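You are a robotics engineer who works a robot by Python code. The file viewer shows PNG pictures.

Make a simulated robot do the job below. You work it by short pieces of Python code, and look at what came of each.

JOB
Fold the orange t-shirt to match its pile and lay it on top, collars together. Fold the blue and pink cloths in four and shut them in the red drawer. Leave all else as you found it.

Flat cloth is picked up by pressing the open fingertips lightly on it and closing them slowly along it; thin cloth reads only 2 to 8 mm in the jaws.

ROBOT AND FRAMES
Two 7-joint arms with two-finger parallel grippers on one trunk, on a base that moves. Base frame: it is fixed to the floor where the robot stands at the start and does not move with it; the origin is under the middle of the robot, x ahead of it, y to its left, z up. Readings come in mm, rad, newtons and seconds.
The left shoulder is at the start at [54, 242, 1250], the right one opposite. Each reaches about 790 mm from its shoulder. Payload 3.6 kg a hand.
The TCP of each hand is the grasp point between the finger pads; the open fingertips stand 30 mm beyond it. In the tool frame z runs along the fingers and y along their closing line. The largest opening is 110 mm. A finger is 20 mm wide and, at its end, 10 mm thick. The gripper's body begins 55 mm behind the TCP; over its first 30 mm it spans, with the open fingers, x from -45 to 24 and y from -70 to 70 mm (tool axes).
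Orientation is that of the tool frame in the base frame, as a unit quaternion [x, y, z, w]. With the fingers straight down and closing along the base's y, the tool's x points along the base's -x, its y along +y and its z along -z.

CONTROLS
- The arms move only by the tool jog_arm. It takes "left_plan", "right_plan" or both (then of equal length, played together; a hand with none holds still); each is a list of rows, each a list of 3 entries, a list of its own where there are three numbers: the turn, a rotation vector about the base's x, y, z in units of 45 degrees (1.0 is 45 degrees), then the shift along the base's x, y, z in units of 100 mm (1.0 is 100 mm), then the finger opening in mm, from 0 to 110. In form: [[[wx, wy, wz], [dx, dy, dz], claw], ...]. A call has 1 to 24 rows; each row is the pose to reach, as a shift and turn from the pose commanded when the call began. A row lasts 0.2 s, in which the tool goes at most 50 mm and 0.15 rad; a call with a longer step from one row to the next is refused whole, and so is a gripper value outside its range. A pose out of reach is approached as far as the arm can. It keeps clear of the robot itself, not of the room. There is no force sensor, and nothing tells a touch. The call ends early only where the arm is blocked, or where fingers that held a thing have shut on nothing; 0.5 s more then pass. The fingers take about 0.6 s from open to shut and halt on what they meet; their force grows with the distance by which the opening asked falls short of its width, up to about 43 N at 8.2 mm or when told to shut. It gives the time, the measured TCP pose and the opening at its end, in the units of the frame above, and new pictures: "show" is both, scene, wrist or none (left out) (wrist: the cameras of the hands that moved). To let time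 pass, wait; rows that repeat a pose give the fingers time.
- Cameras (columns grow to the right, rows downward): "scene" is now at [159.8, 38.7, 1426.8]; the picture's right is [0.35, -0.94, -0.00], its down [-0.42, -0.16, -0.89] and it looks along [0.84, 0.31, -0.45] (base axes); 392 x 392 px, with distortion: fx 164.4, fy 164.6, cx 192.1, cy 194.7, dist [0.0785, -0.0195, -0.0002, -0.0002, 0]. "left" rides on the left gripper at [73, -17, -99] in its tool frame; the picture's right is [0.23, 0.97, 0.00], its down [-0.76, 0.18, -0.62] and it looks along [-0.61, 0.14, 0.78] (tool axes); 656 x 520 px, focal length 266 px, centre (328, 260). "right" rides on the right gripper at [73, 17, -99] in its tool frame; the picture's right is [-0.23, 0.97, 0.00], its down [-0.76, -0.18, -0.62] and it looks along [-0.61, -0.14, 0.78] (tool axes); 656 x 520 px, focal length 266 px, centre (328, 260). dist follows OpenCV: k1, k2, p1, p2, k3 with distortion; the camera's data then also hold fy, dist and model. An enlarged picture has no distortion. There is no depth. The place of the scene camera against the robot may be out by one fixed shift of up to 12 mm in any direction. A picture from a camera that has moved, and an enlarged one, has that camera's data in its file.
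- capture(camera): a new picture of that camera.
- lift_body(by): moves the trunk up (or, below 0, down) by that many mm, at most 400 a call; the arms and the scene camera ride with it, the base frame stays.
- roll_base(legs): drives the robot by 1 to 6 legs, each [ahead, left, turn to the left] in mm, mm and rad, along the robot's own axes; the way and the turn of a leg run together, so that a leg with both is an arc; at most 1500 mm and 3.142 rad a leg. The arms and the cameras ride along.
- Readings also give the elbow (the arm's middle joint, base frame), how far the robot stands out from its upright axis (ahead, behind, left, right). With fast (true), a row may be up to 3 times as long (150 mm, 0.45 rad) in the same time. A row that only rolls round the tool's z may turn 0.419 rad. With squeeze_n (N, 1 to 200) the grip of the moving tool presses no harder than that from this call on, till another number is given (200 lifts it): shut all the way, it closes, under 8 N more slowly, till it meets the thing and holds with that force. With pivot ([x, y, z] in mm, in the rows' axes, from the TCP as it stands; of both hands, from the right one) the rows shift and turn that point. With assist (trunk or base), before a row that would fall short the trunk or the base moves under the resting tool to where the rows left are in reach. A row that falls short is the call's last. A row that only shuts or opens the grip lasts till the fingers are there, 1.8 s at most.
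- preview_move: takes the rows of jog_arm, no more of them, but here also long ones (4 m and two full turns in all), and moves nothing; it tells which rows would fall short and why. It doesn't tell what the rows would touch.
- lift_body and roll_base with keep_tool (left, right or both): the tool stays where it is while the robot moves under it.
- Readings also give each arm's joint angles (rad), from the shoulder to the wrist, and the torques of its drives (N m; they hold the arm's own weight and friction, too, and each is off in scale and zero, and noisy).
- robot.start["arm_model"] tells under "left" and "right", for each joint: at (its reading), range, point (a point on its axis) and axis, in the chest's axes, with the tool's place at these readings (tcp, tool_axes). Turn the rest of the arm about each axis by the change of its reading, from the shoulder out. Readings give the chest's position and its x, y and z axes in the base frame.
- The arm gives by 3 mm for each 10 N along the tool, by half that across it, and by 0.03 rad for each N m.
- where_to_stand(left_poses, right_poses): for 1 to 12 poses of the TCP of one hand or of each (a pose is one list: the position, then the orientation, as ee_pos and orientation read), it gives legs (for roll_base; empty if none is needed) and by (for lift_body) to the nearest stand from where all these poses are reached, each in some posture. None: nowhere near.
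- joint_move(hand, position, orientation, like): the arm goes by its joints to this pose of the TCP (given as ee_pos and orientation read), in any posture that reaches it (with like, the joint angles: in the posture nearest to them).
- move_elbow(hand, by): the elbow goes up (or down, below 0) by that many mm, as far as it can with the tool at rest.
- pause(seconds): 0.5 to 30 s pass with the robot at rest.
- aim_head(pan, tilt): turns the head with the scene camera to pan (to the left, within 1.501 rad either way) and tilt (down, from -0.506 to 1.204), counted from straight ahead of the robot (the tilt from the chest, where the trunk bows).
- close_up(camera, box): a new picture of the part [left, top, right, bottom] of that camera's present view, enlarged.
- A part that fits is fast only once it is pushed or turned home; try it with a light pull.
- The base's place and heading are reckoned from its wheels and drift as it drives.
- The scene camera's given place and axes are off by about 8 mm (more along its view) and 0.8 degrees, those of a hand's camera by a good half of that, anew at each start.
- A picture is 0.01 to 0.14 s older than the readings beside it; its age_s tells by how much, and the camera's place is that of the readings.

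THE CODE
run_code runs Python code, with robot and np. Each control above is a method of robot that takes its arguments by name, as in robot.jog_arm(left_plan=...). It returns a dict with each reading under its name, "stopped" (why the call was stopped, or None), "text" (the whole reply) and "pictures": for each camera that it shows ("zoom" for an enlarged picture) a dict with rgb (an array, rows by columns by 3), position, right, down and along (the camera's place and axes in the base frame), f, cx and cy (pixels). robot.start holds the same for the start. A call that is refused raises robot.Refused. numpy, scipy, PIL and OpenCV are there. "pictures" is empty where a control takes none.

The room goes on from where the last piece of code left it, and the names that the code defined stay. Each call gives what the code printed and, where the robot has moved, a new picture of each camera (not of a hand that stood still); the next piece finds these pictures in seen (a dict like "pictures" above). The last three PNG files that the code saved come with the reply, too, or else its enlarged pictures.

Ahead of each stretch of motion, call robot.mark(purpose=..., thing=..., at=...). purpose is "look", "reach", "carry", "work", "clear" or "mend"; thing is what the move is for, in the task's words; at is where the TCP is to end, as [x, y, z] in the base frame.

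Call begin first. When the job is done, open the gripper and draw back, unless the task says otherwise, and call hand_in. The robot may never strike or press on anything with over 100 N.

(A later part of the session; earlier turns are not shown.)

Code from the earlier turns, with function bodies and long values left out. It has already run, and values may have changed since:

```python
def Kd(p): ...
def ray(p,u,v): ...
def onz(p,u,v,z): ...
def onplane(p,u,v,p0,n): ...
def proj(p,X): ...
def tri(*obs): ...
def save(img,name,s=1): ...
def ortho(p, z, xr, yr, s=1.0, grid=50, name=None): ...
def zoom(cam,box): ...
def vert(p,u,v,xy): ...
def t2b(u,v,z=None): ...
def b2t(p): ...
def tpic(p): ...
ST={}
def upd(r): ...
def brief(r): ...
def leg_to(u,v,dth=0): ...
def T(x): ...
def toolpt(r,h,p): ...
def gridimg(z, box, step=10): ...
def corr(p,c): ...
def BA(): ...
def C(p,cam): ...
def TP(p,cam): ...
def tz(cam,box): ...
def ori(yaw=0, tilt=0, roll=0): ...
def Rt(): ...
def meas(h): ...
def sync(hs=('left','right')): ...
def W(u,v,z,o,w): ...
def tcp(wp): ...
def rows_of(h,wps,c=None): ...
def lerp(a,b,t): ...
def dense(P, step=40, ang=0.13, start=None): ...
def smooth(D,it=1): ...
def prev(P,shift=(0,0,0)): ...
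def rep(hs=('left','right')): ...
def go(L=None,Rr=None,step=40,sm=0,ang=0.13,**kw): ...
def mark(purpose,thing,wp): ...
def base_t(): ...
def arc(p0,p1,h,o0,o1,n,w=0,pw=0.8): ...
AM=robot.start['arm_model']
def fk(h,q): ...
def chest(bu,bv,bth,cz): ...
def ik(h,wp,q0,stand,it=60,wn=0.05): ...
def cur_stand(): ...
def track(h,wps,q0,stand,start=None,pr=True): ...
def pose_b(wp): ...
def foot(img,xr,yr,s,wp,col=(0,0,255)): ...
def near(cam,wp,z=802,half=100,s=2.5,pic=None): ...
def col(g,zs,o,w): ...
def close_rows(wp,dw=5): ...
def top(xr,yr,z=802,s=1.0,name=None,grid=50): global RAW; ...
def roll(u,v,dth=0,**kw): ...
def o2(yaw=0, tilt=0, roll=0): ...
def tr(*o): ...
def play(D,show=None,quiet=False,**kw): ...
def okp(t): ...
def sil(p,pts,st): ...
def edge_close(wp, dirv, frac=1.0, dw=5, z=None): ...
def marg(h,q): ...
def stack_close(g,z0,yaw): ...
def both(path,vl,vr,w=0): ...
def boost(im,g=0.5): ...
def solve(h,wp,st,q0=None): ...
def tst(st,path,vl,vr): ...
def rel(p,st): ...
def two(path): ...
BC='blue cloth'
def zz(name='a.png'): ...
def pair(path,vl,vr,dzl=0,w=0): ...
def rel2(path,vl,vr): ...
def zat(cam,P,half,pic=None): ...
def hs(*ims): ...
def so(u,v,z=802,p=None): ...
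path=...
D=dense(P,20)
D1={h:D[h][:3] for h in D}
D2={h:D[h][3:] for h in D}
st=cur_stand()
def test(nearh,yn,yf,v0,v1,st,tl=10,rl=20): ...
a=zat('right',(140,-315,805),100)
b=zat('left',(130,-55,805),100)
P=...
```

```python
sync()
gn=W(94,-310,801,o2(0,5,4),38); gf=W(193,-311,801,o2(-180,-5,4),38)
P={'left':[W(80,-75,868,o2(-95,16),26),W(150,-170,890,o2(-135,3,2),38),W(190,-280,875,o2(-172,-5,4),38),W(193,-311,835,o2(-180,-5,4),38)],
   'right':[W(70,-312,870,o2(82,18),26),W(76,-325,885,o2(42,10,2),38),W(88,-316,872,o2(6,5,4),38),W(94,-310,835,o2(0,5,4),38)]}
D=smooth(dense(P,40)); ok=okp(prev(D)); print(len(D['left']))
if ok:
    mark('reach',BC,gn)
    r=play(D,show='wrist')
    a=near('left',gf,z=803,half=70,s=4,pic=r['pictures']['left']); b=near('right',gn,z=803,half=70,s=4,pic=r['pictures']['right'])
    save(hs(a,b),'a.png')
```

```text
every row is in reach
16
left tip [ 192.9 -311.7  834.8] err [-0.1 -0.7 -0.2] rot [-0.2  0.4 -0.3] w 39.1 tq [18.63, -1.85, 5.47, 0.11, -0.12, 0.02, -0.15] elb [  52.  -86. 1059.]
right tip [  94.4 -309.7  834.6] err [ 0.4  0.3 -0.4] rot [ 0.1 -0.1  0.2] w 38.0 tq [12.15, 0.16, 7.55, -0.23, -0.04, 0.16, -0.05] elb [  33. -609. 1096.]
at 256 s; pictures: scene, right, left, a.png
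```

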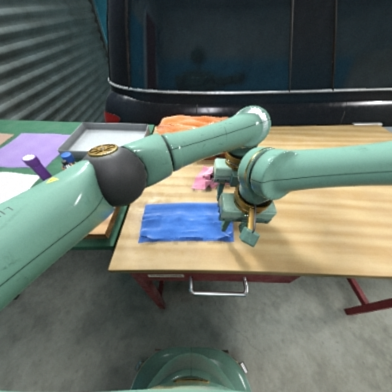

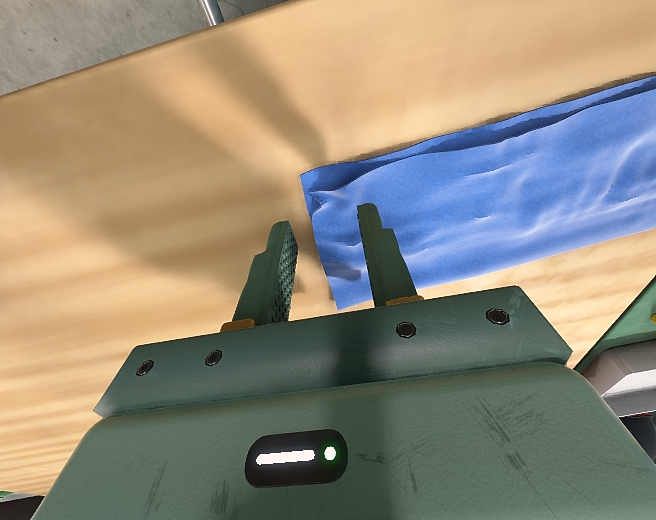

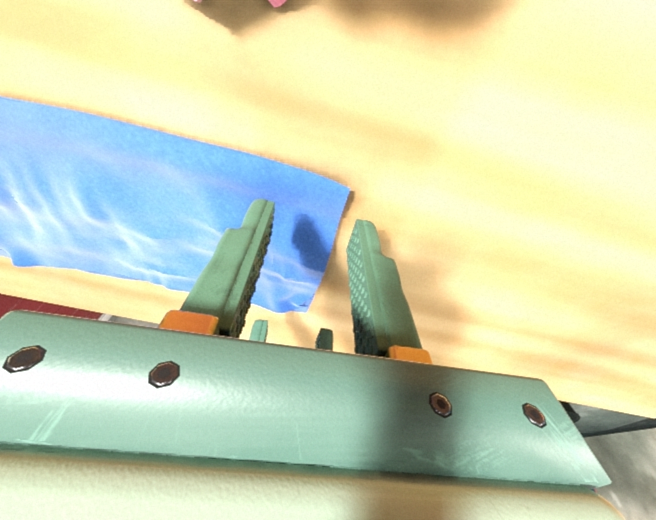

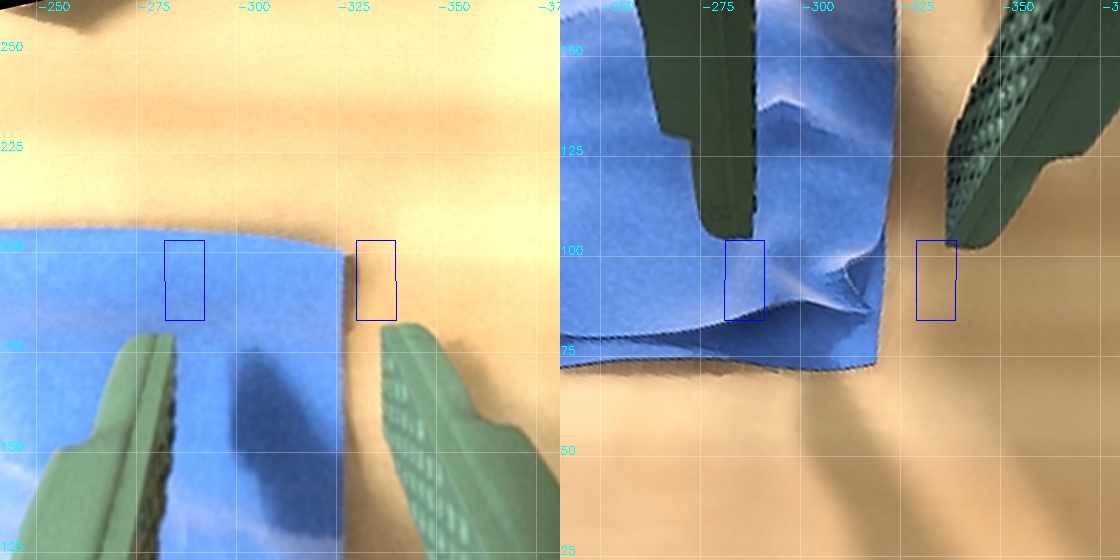

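```python
gn=W(94,-310,800.5,o2(0,5,4),38); gf=W(192,-313,799,o2(-180,-5,4),39)
L=[W(192,-313,815,gf[1],39),W(192,-313,804,gf[1],39),gf,gf]; Rr=[W(94,-310,816,gn[1],38),W(94,-310,805,gn[1],38),gn,gn]
r=play({'left':L,'right':Rr})
mark('work',BC,W(90,-80,812,o2(0,5,12),0))
L=edge_close(gf,(0,1,0),1.0,5); Rr=edge_close(gn,(0,1,0),1.0,5); print(len(L),len(Rr))
pl_=L[-1][0];pr_=Rr[-1][0]
L+=[W(192,pl_[1]+2,815,gf[1],0),W(192,pl_[1]+10,838,gf[1],0)]
Rr+=[W(94,pr_[1]+2,816,gn[1],0),W(94,pr_[1]+10,839,gn[1],0)]
r=play({'left':L,'right':Rr},show='wrist')
a=zat('left',(192,-280,825),90); b=zat('right',(94,-280,825),90)
save(hs(a['rgb'],b['rgb']),'a.png')
```

```text
left tip [ 191.7 -314.   801.8] err [-0.3 -1.   2.8] rot [-0.5  0.1 -0.2] w 38.9 tq [15.21, -1.25, 3.6, -0.14, -0.36, -0.11, -0.06] elb [  46.  -90. 1040.]
right tip [  94.3 -310.   803.6] err [0.3 0.  3.1] rot [-0.1 -0.5  0.2] w 38.0 tq [10.12, -0.99, 4.06, 0.2, 0.39, 0.26, 0.1] elb [  33. -607. 1075.]
8 8
left tip [ 191.8 -285.7  838.5] err [-0.2 -0.2  0.5] rot [-0.4  0.1 -0.1] w 8.7 tq [19.21, -2.34, 6.01, -0.18, -0.1, -0.08, -0.13] elb [  65.  -50. 1056.]
right tip [  94.2 -282.7  838.9] err [ 0.2  0.3 -0.1] rot [ 0.1 -0.5  0.2] w 2.3 tq [12.55, -0.08, 7.1, 0.19, -0.05, 0.01, 0.03] elb [  47. -584. 1100.]
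at 259 s; pictures: scene, right, left, a.png
```

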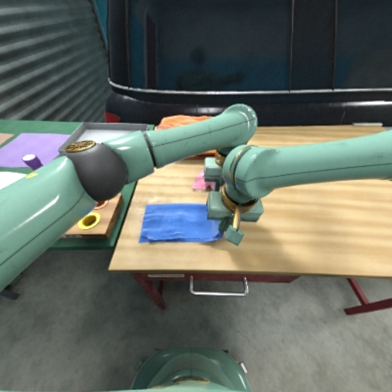

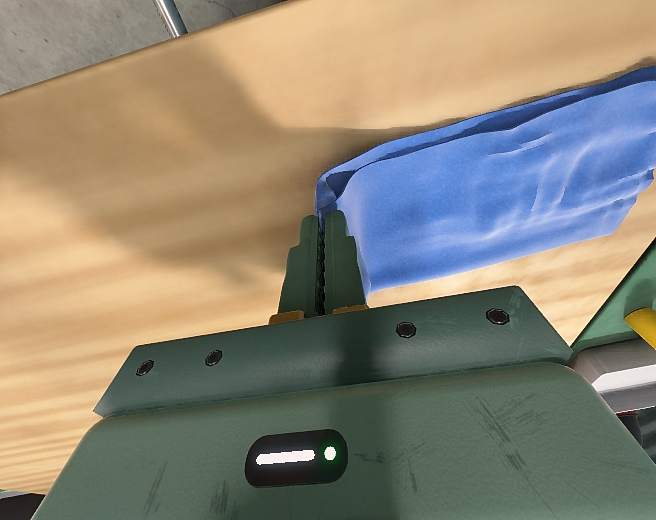

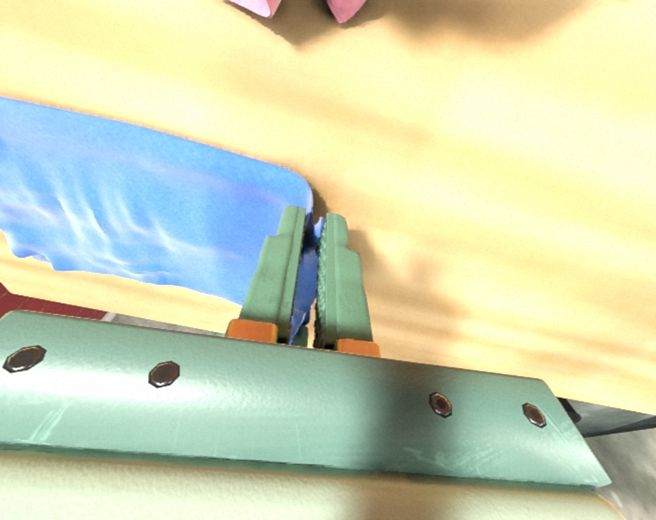

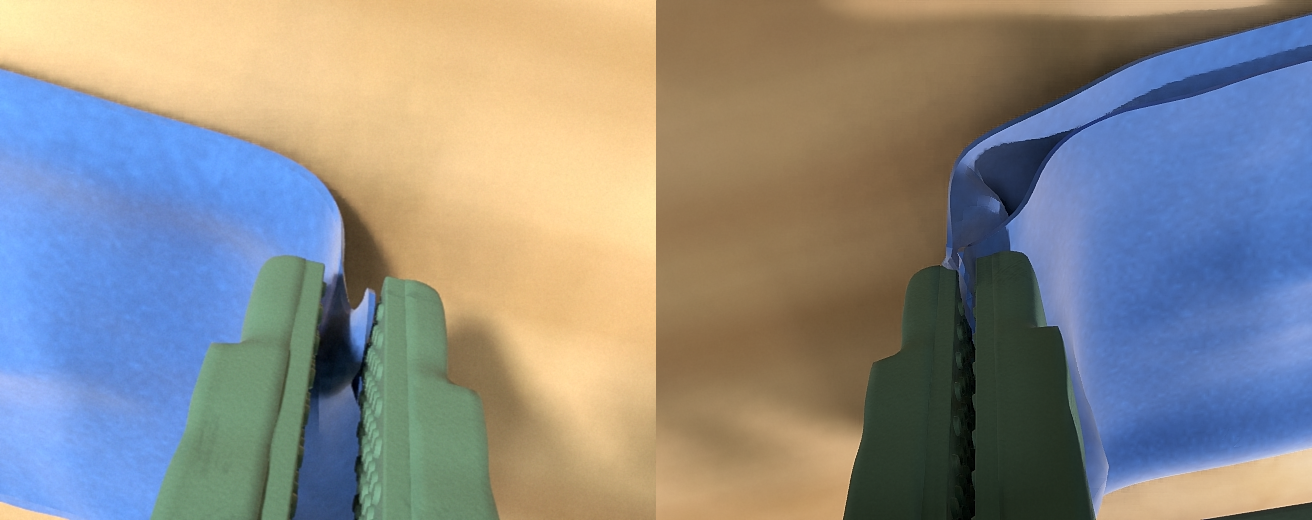

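```python
def fold2(path,un,uf,tl=5,yn=0,yf=-180):
    # rows: v,z,du,roll near,roll far,w
    return {'right':[W(un+du,v,z+1,o2(yn,tl,rn),w) for v,z,du,rn,rf,w in path],'left':[W(uf+du,v,z,o2(yf,-tl,rf),w) for v,z,du,rn,rf,w in path]}
pa=[(-255,868,-1,3,3,0),(-220,897,-3,0,0,0),(-188,908,-5,-3,-4,0),(-155,893,-7,-6,-10,0),(-125,869,-8,-9,-16,0),(-101,845,-9,-12,-20,0)]
pb=[(-88,828,-10,-13,-22,0),(-76,815,-10,-13,-22,0),(-72,817,-10,-13,-22,16),(-66,821,-10,-13,-22,20),(-56,829,-10,-11,-22,20),(-46,842,-10,-6,-18,20),(-46,870,-10,0,-10,26)]
okp(prev(fold2(pa+pb,94,192)))
D=dense(fold2(pa,94,192),18); ok=okp(prev(D));print(len(D['left']))
if ok:
    r=play(D,show='wrist')
    img=top((20,260),(-300,0),z=804,s=2.5,name='top.png')
    a=ortho(TP(r['pictures']['left'],'left'),804,(40,230),(-220,-20),s=3,grid=25);b=ortho(TP(r['pictures']['right'],'right'),804,(40,230),(-220,-20),s=3,grid=25)
    save(hs(a,b),'a.png')
```

```text
every row is in reach
every row is in reach
16
right tip [  85.4 -101.4  845.8] err [ 0.4 -0.4 -0.2] rot [ 0.2 -0.3  0. ] w 2.3 tq [13.24, 1.68, 7.84, -1.05, 0.0, -0.09, 0.0] elb [  57. -337. 1133.]
left tip [ 182.8 -101.8  844.7] err [-0.2 -0.8 -0.3] rot [ 0.1 -0.  -0.3] w 8.7 tq [17.67, 1.05, 7.51, 0.72, 0.01, 0.38, -0.03] elb [ 20. 192. 996.]
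at 263 s; pictures: scene, right, left, top.png, a.png
```

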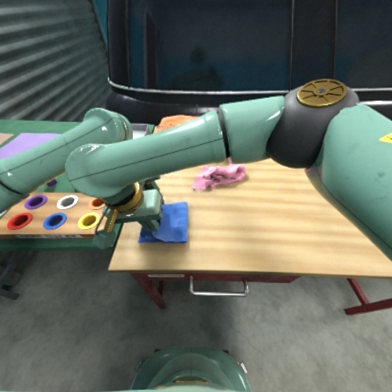

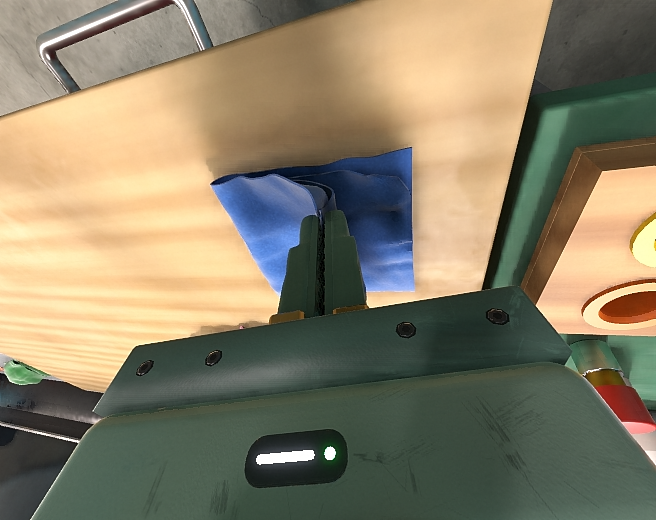

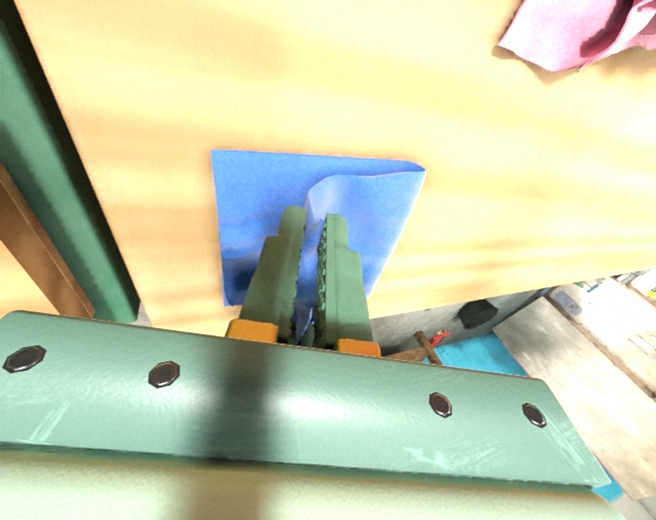

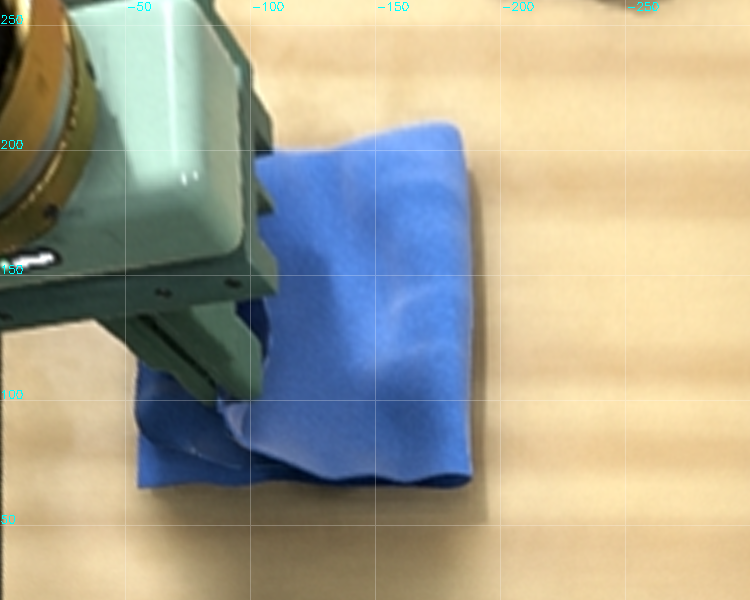

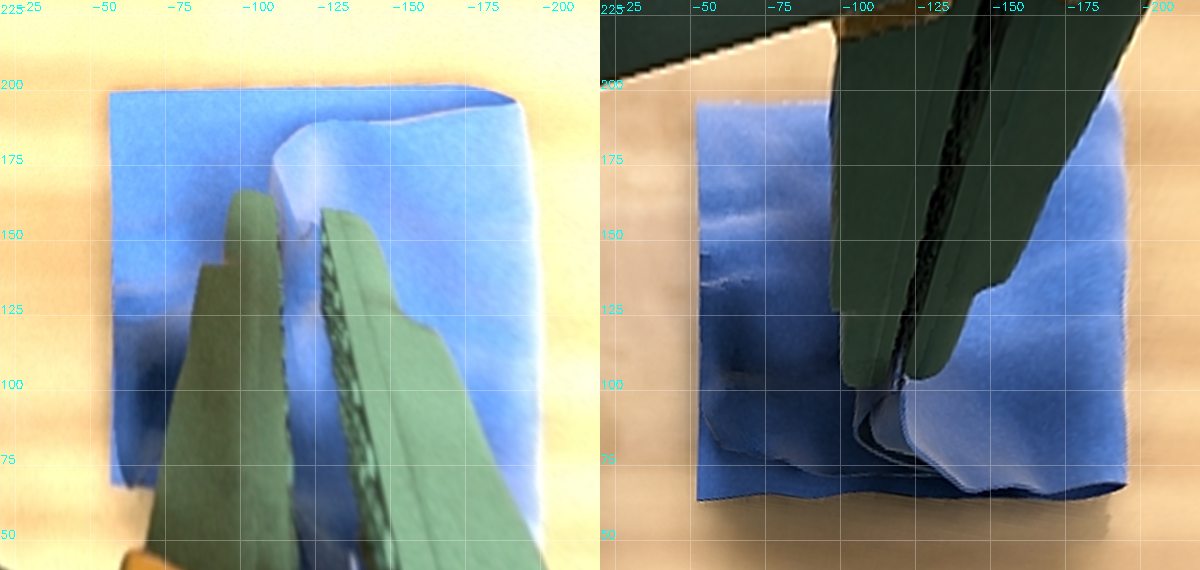

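```python
pb=[(-88,829,-9,-13,-22,0),(-77,816,-9,-13,-22,0),(-75,815,-9,-13,-22,0)]
pc=[(-73,817,-9,-13,-22,16),(-70,819,-9,-13,-22,22),(-62,821,-9,-13,-22,22),(-52,825,-9,-11,-22,22),(-43,833,-9,-7,-20,22),(-40,850,-9,-3,-14,24),(-46,880,-9,0,-8,30)]
D=dense(fold2(pb,94,194),20); D2=fold2(pc,94,194)
ok=okp(prev({h:D[h]+D2[h] for h in D}))
if ok:
    r=play(D,quiet=True)
    mark('clear',BC,D2['left'][-1])
    r=play(D2,show='wrist')
    a=ortho(TP(r['pictures']['left'],'left'),808,(40,230),(-220,-20),s=3,grid=25);b=ortho(TP(r['pictures']['right'],'right'),808,(40,230),(-220,-20),s=3,grid=25)
    save(hs(a,b),'a.png')
    img=top((20,480),(-450,0),z=808,s=2,name='top.png')
```

```text
every row is in reach
right tip [ 85.5 -46.2 880.7] err [ 0.5 -0.2 -0.3] rot [-0.1 -0.2  0.2] w 30.1 tq [12.49, 0.28, 7.71, 0.09, -0.02, 0.04, 0.01] elb [  59. -335. 1105.]
left tip [185.3 -46.6 879.8] err [ 0.3 -0.6 -0.2] rot [-0.2  0.1 -0. ] w 29.7 tq [17.29, 0.44, 7.78, -0.47, -0.05, 0.2, -0.1] elb [  26.  206. 1044.]
at 266 s; pictures: scene, right, left, a.png, top.png
```

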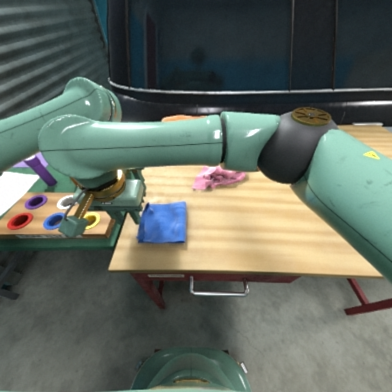

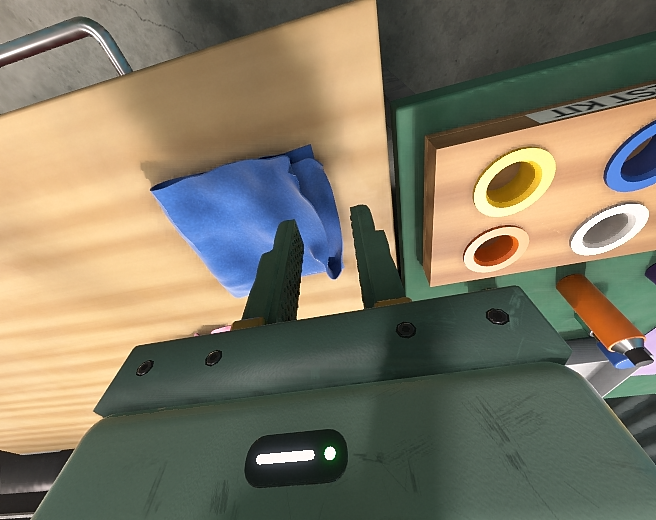

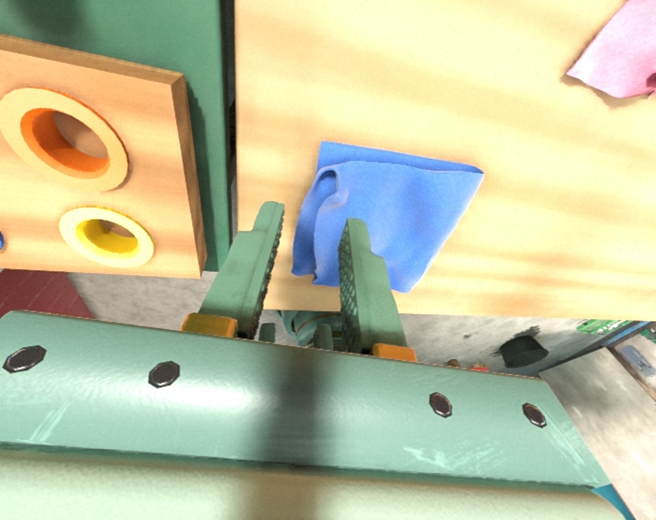

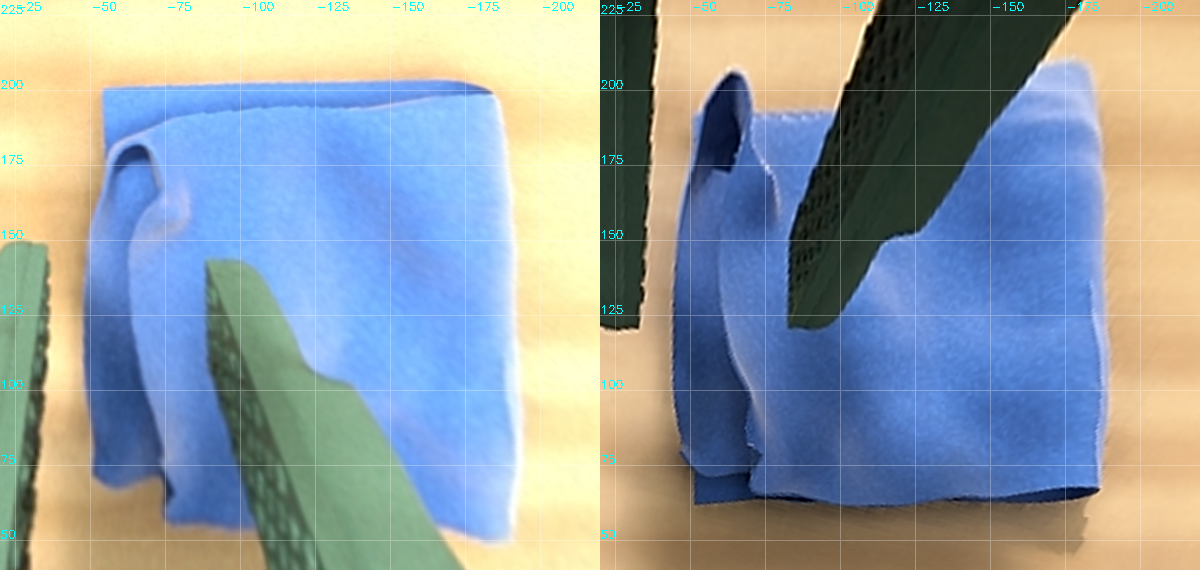

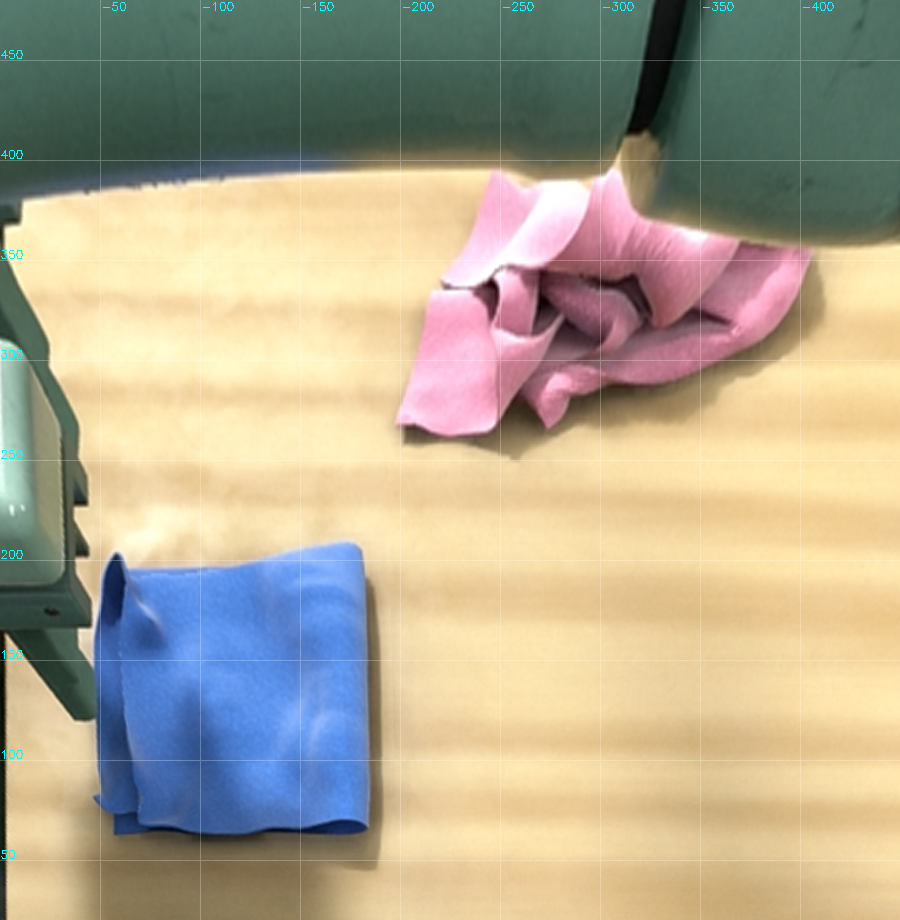

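```python
P={'left':[W(190,-40,905,o2(-160,-2,-4),34),W(205,-40,925,o2(-90,0),38)],
   'right':[W(90,-130,905,o2(15,4),34),W(230,-290,935,o2(90,0),38)]}
D=smooth(dense(P,42)); ok=okp(prev(D)); print(len(D['left']))
PC='pink cloth'
if ok:
    mark('reach',PC,W(280,-212,830,o2(-90,2),38))
    r=play(D,quiet=True)
    r=roll(-280,-365); rep()
    pl=TP(robot.capture(camera='left')['pictures']['left'],'left');pr=TP(robot.capture(camera='right')['pictures']['right'],'right')
    a=zat('left',(340,-290,815),150);b=zat('right',(340,-300,815),130); c=zat('scene',(345,-300,815),36)
    save(hs(a['rgb'],b['rgb']),'a.png');save(c['rgb'],'c.png',2.5)
```

```text
every row is in reach
14
base (array([-282.5, -363.1]), 0.001) None
left tip [ 260.7 -201.3  925. ] err [0. 0. 0.] rot [0. 0. 0.] w 36.8 tq [18.5, -0.65, 7.48, -1.9, -0.04, -0.1, -0.05] elb [  90.   35. 1136.]
right tip [ 285.7 -450.4  934.3] err [0. 0. 0.] rot [0. 0. 0.] w 36.1 tq [16.92, 0.09, 7.44, 0.98, 0.07, 0.03, 0.02] elb [ 125. -675. 1066.]
at 272 s; pictures: scene, right, left, a.png, c.png
```

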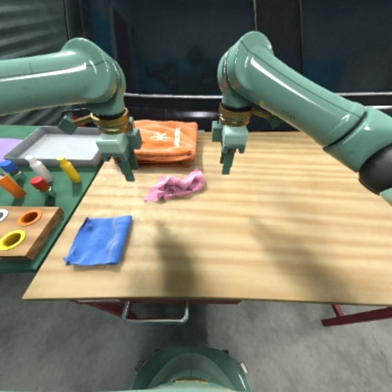

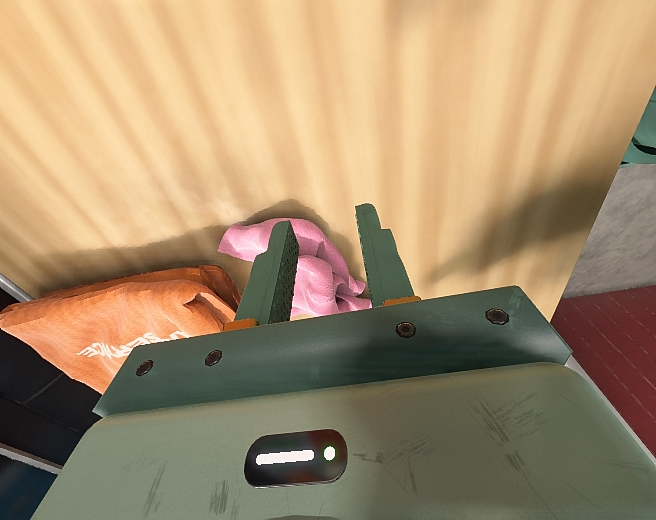

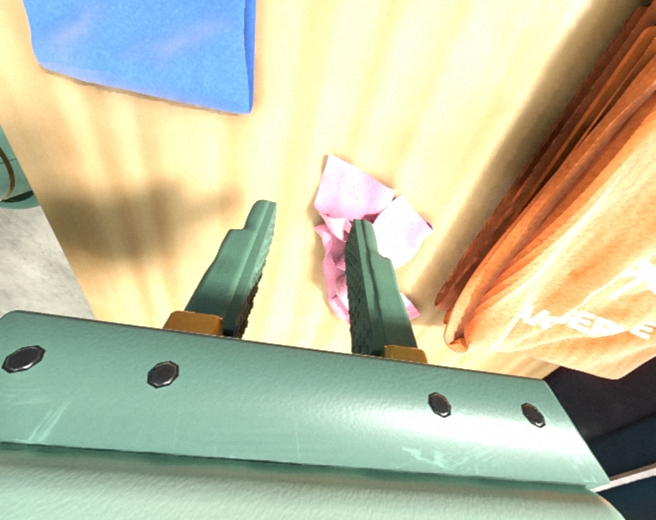

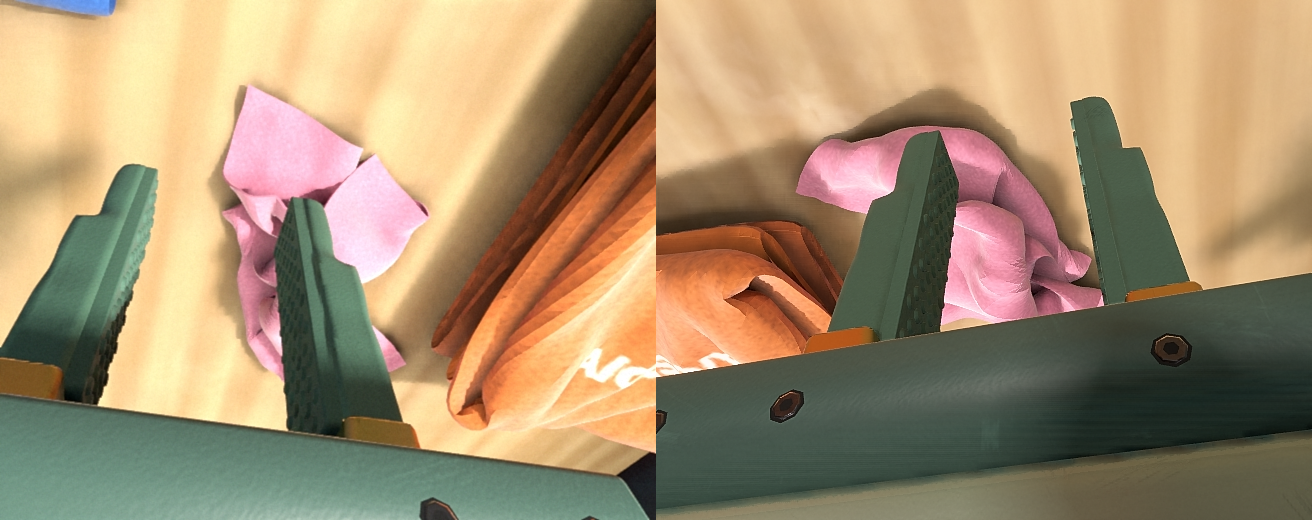

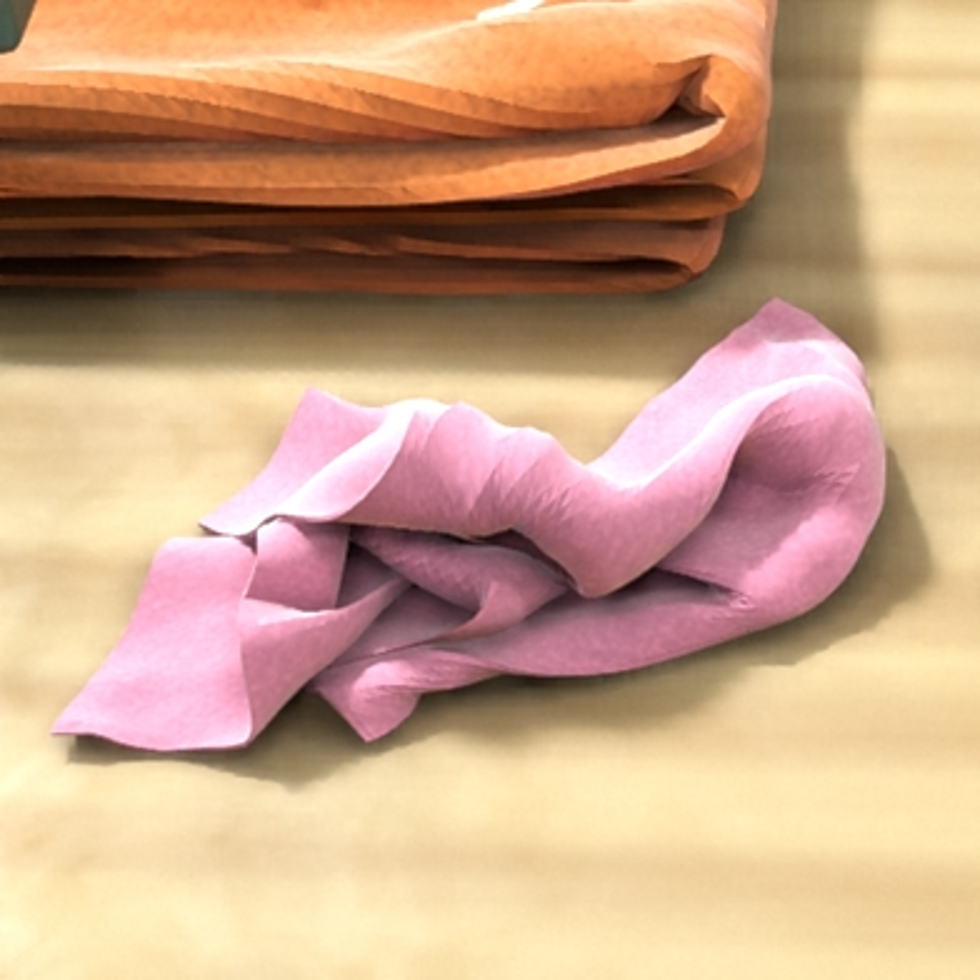

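```python
Z1=zat('left',(320,-235,815),70);Z2=zat('right',(370,-350,815),75)
save(hs(Z1['rgb'],Z2['rgb']),'a.png',1.4)
Z3=zat('scene',(315,-255,815),18);Z4=zat('scene',(370,-350,815),18)
save(hs(Z3['rgb'],Z4['rgb']),'b.png',2.2)
```

```text
at 272 s; pictures: a.png, b.png
```

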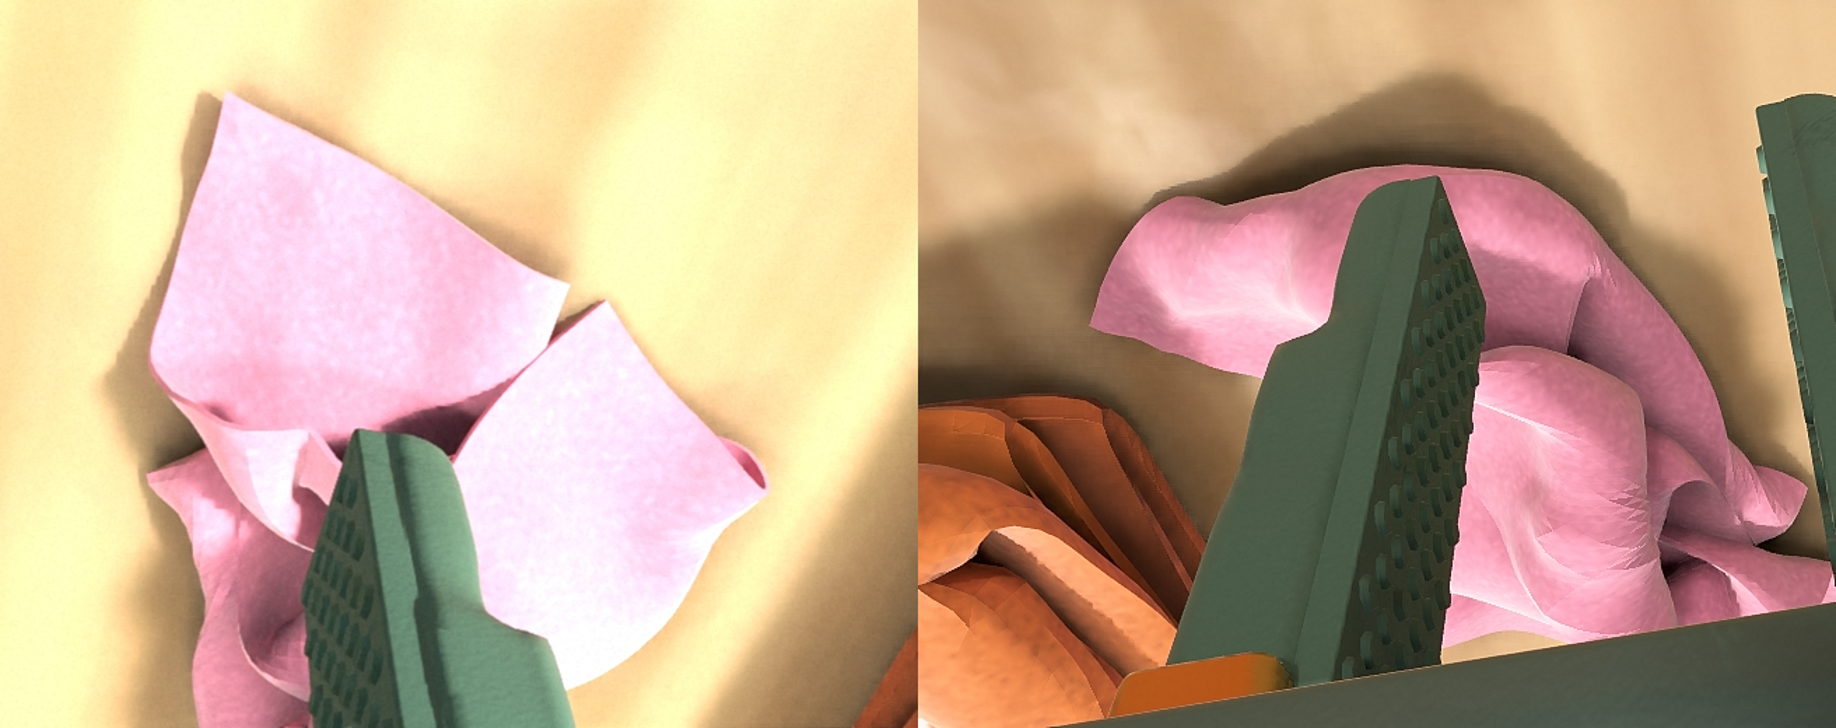

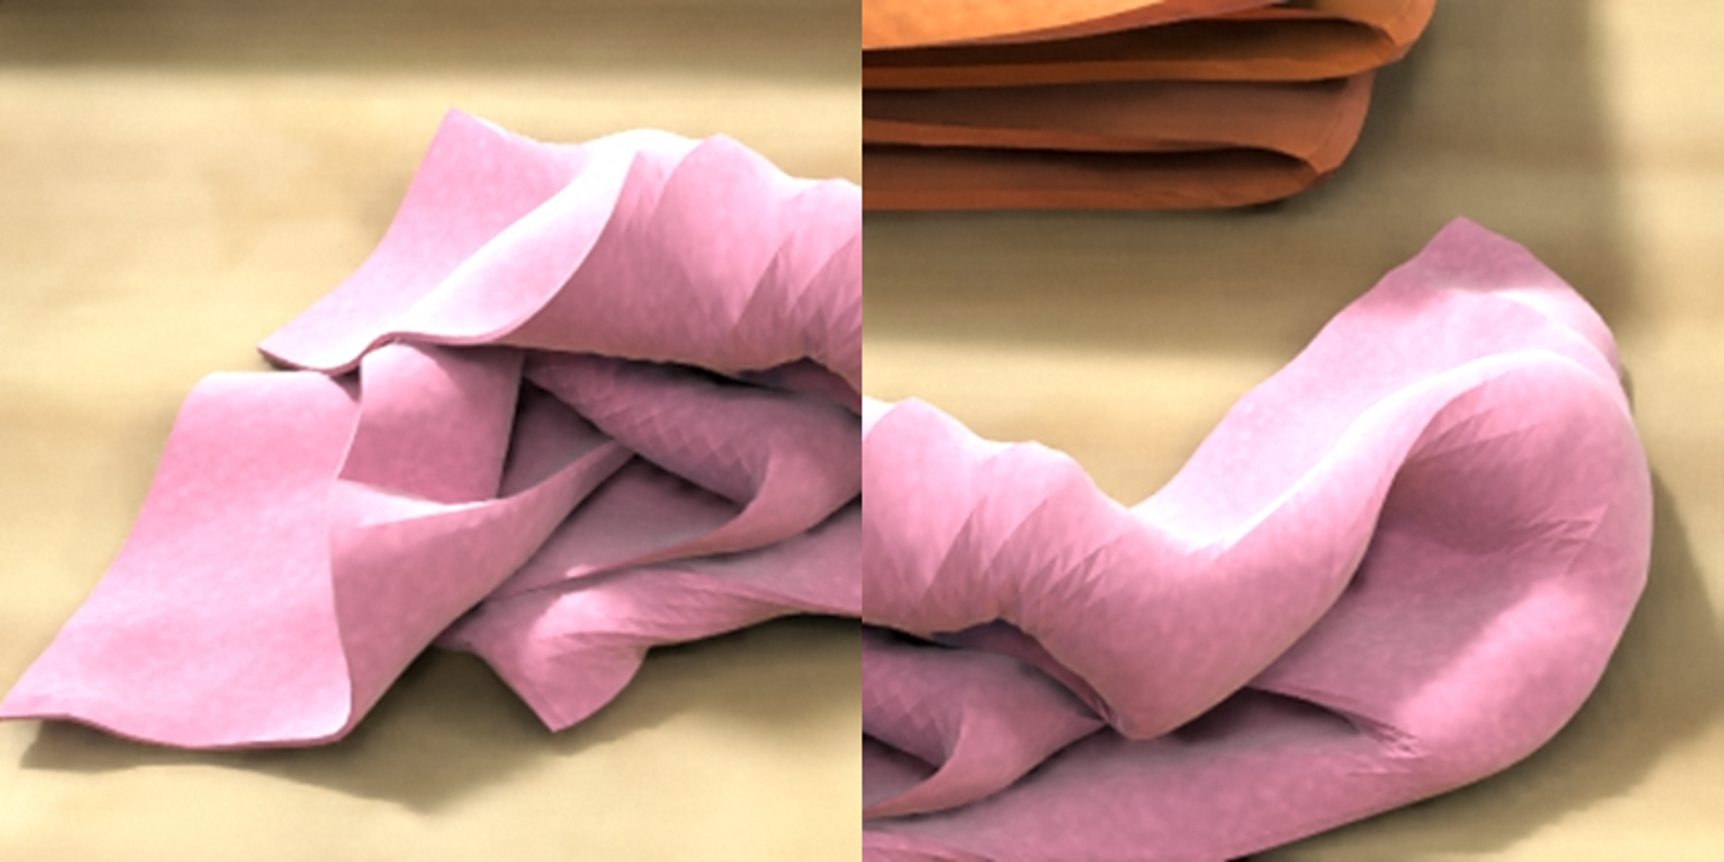

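```python
A=tr((Z1,227/1.4,91/1.4),(c,52/2.5,732/2.5)); A1=tr((Z1,150/1.4,362/1.4),(c,245/2.5,745/2.5)); A2=tr((Z1,569/1.4,284/1.4),(c,168/2.5,539/2.5))
B=tr((Z1,605/1.4,300/1.4),(c,199/2.5,524/2.5)); B1=tr((Z1,766/1.4,488/1.4),(c,309/2.5,389/2.5)); Cc=tr((Z1,147/1.4,473/1.4),(c,368/2.5,741/2.5))
```

```text
[ 268.1 -199.3  807.7] [0.4, 0.4]
[ 264.3 -247.9  809.6] [1.5, 1.5]
[ 333.5 -216.9  809.4] [1.3, 1.3]
[ 344.3 -221.5  803.1] [0.3, 0.3]
[ 385.4 -246.7  814.3] [0.1, 0.1]
[ 269.4 -275.6  804.1] [0.4, 0.4]
at 272 s; pictures: none, as the robot has not moved
```

```python
g=W(276.5,-216,797.8,o2(-90,3),37)
D=smooth(dense({'left':[W(274,-213,860,o2(-90,3),37),W(276.5,-216,822,o2(-90,3),37)]},35))
D['left']+=[W(276.5,-216,808,g[1],37),W(276.5,-216,801,g[1],37),g,g]
ok=okp(prev(D))
if ok:
    mark('reach',PC,g)
    r=play(D,show='wrist')
    save(near('left',g,z=803,half=70,s=4,pic=r['pictures']['left']),'a.png')
```

```text
every row is in reach
left tip [ 276.2 -215.2  800.3] err [-0.3  0.8  2.5] rot [-0.1 -0.1 -0.1] w 36.6 tq [15.34, -1.2, 5.75, -0.77, 0.17, -0.04, -0.07] elb [  98.   20. 1059.]
at 273 s; pictures: scene, left, a.png
```

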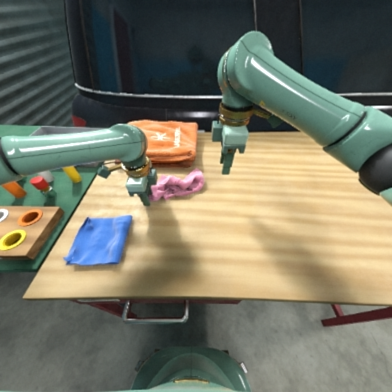

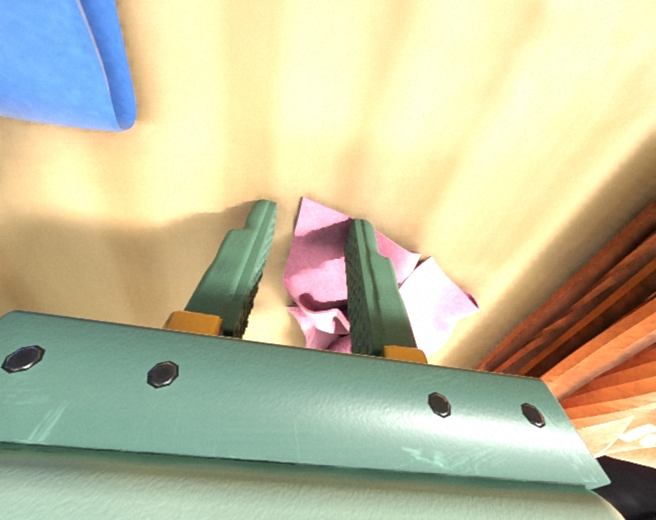

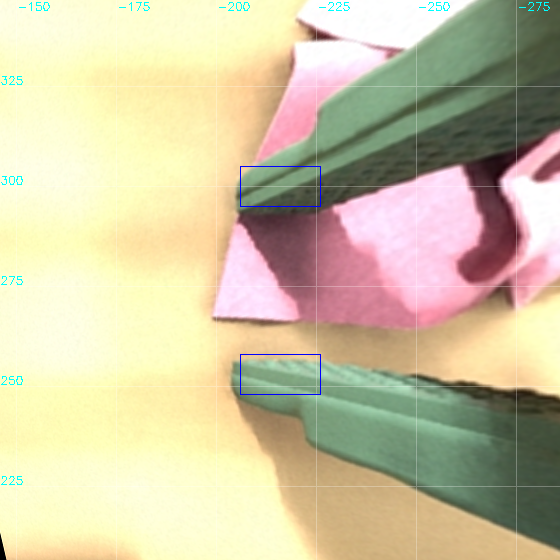

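```python
L=edge_close(g,(1,0,0),1.0,5); p=L[-1][0]
L+=[W(p[0],p[1]-1,815,g[1],0),W(p[0]-2,p[1]-6,840,g[1],0)]
mark('work',PC,W(190,-400,1175,o2(-90,0),0))
r=play({'left':L})
if r['left_width']>1.0:
    P={'left':[W(275,-250,920,o2(-90,2),0),W(245,-310,1020,o2(-90,0),0),W(205,-380,1120,o2(-90,0),0),W(185,-420,1178,o2(-90,0),0)],
       'right':[W(262,-500,940,o2(90,0),38),W(230,-560,945,o2(90,0),38),W(200,-610,950,o2(90,0),38),W(185,-640,950,o2(90,0),38)]}
    D=smooth(dense(P,28)); ok=okp(prev(D))
    if ok:
        r=play(D,show='wrist')
        c=zat('scene',(185,-420,1000),70); save(c['rgb'],'c.png',2.5)
```

```text
left tip [ 291.  -221.9  839.6] err [-0.   0.1 -0.4] rot [-0.   0.1  0.2] w 2.8 tq [18.99, -0.8, 7.68, -1.53, -0.06, -0.07, -0.11] elb [ 105.    9. 1081.]
left hand would fall short: row 14, 15, 16, 17 (row 14: joint 5 at its end (1 is at the shoulder); short by 7.0 mm and 0.0 rad; another posture of the arm reaches the last pose; with assist the robot looks for a place from which the rows are in reach)
at 276 s; pictures: scene, left
```

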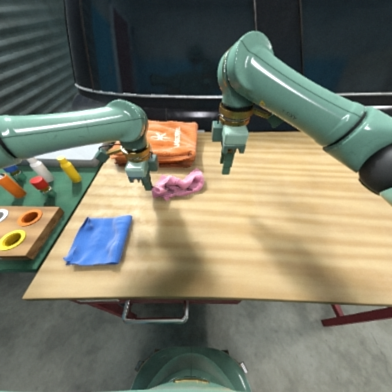

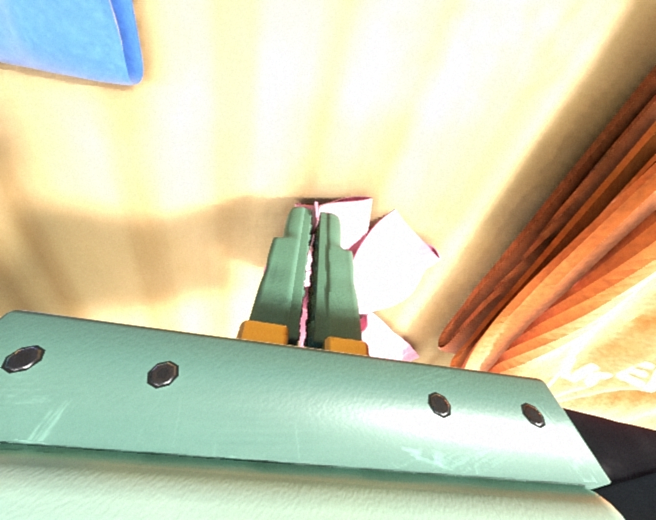

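```python
for t,ro in ((15,0),(15,-10),(20,-15),(25,-20)):
    P={'left':[W(275,-250,920,o2(-90,4),0),W(250,-310,1020,o2(-90,t*0.5,ro*0.3),0),W(215,-380,1120,o2(-90,t*0.85,ro*0.7),0),W(195,-420,1178,o2(-90,t,ro),0)],
       'right':[W(262,-500,940,o2(90,0),38),W(230,-560,945,o2(90,0),38),W(200,-610,950,o2(90,0),38),W(185,-640,950,o2(90,0),38)]}
    D=smooth(dense(P,28)); ok=okp(prev(D))
    if ok:
        print(t,ro)
        r=play(D,show='wrist')
        c=zat('scene',(195,-420,1000),70); save(c['rgb'],'c.png',2.5)
        break
```

```text
every row is in reach
15 0
left tip [ 194.4 -419.5 1178.2] err [-0.6  0.5  0.2] rot [-0.1  0.1  0.2] w 2.8 tq [14.33, 4.66, 5.5, -4.63, -0.47, -0.02, -0.13] elb [  51. -155. 1308.]
right tip [ 183.9 -640.3  949.8] err [-1.1 -0.3 -0.2] rot [ 0.2 -0.3 -0. ] w 36.1 tq [12.18, 0.23, 6.74, -0.67, 0.09, -0.13, 0.04] elb [  10. -856. 1085.]
at 280 s; pictures: scene, right, left, c.png
```

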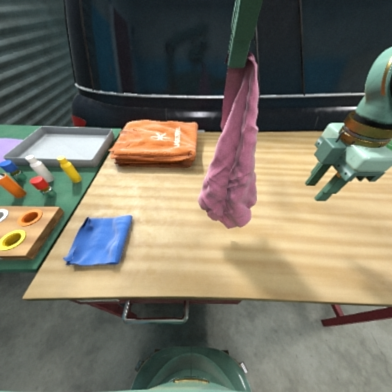

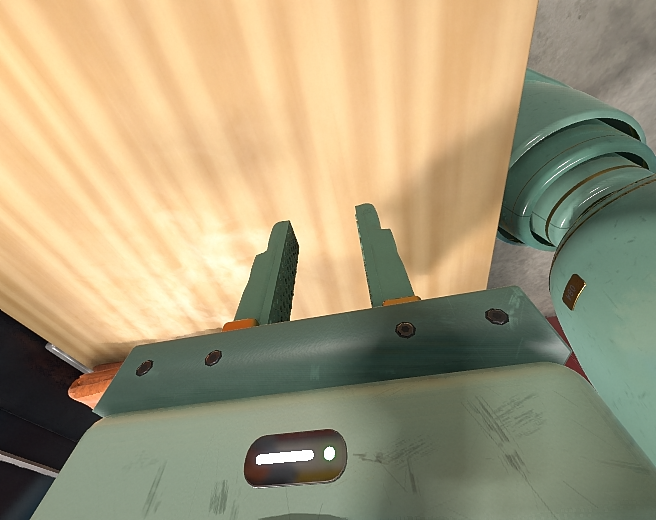

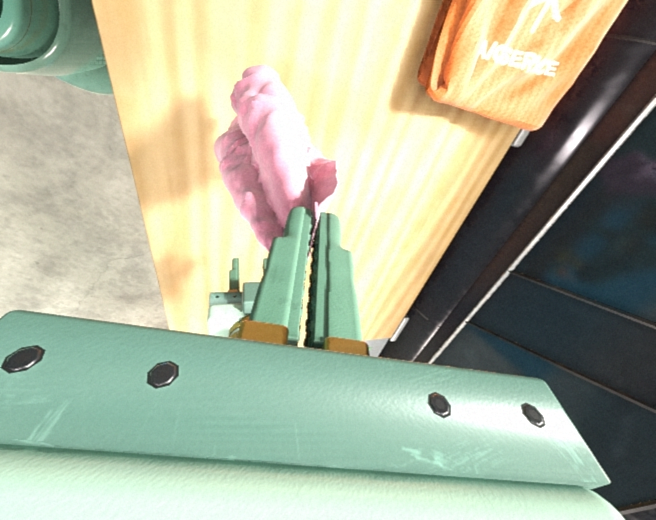

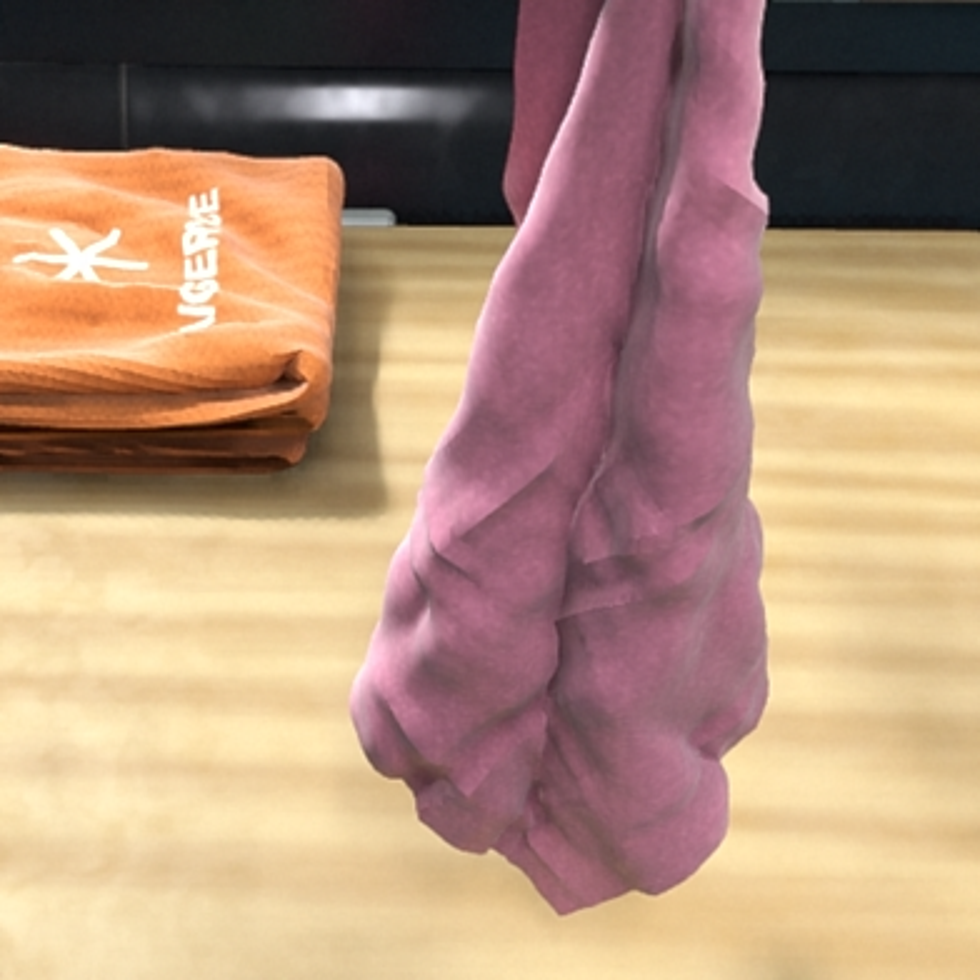

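```python
for x,y in [(560,913),(655,893),(352,705),(768,700)]:
    print([np.round(onplane(c,x/2.5,y/2.5,np.array([1,0,0.]),u),0) for u in (170,195)])
Z1=tz('left',[190,50,370,250]); Z2=tz('scene',[190,50,290,150])
save(hs(Z1['rgb'],Z2['rgb']),'a.png',1.6)
```

```text
[array([1., 0., 0.]), array([1., 0., 0.])]
[array([ 1., -0., -0.]), array([1., 0., 0.])]
[array([1., 0., 0.]), array([1., 0., 0.])]
[array([ 1., -0.,  0.]), array([1., 0., 0.])]
at 283 s; pictures: a.png
```

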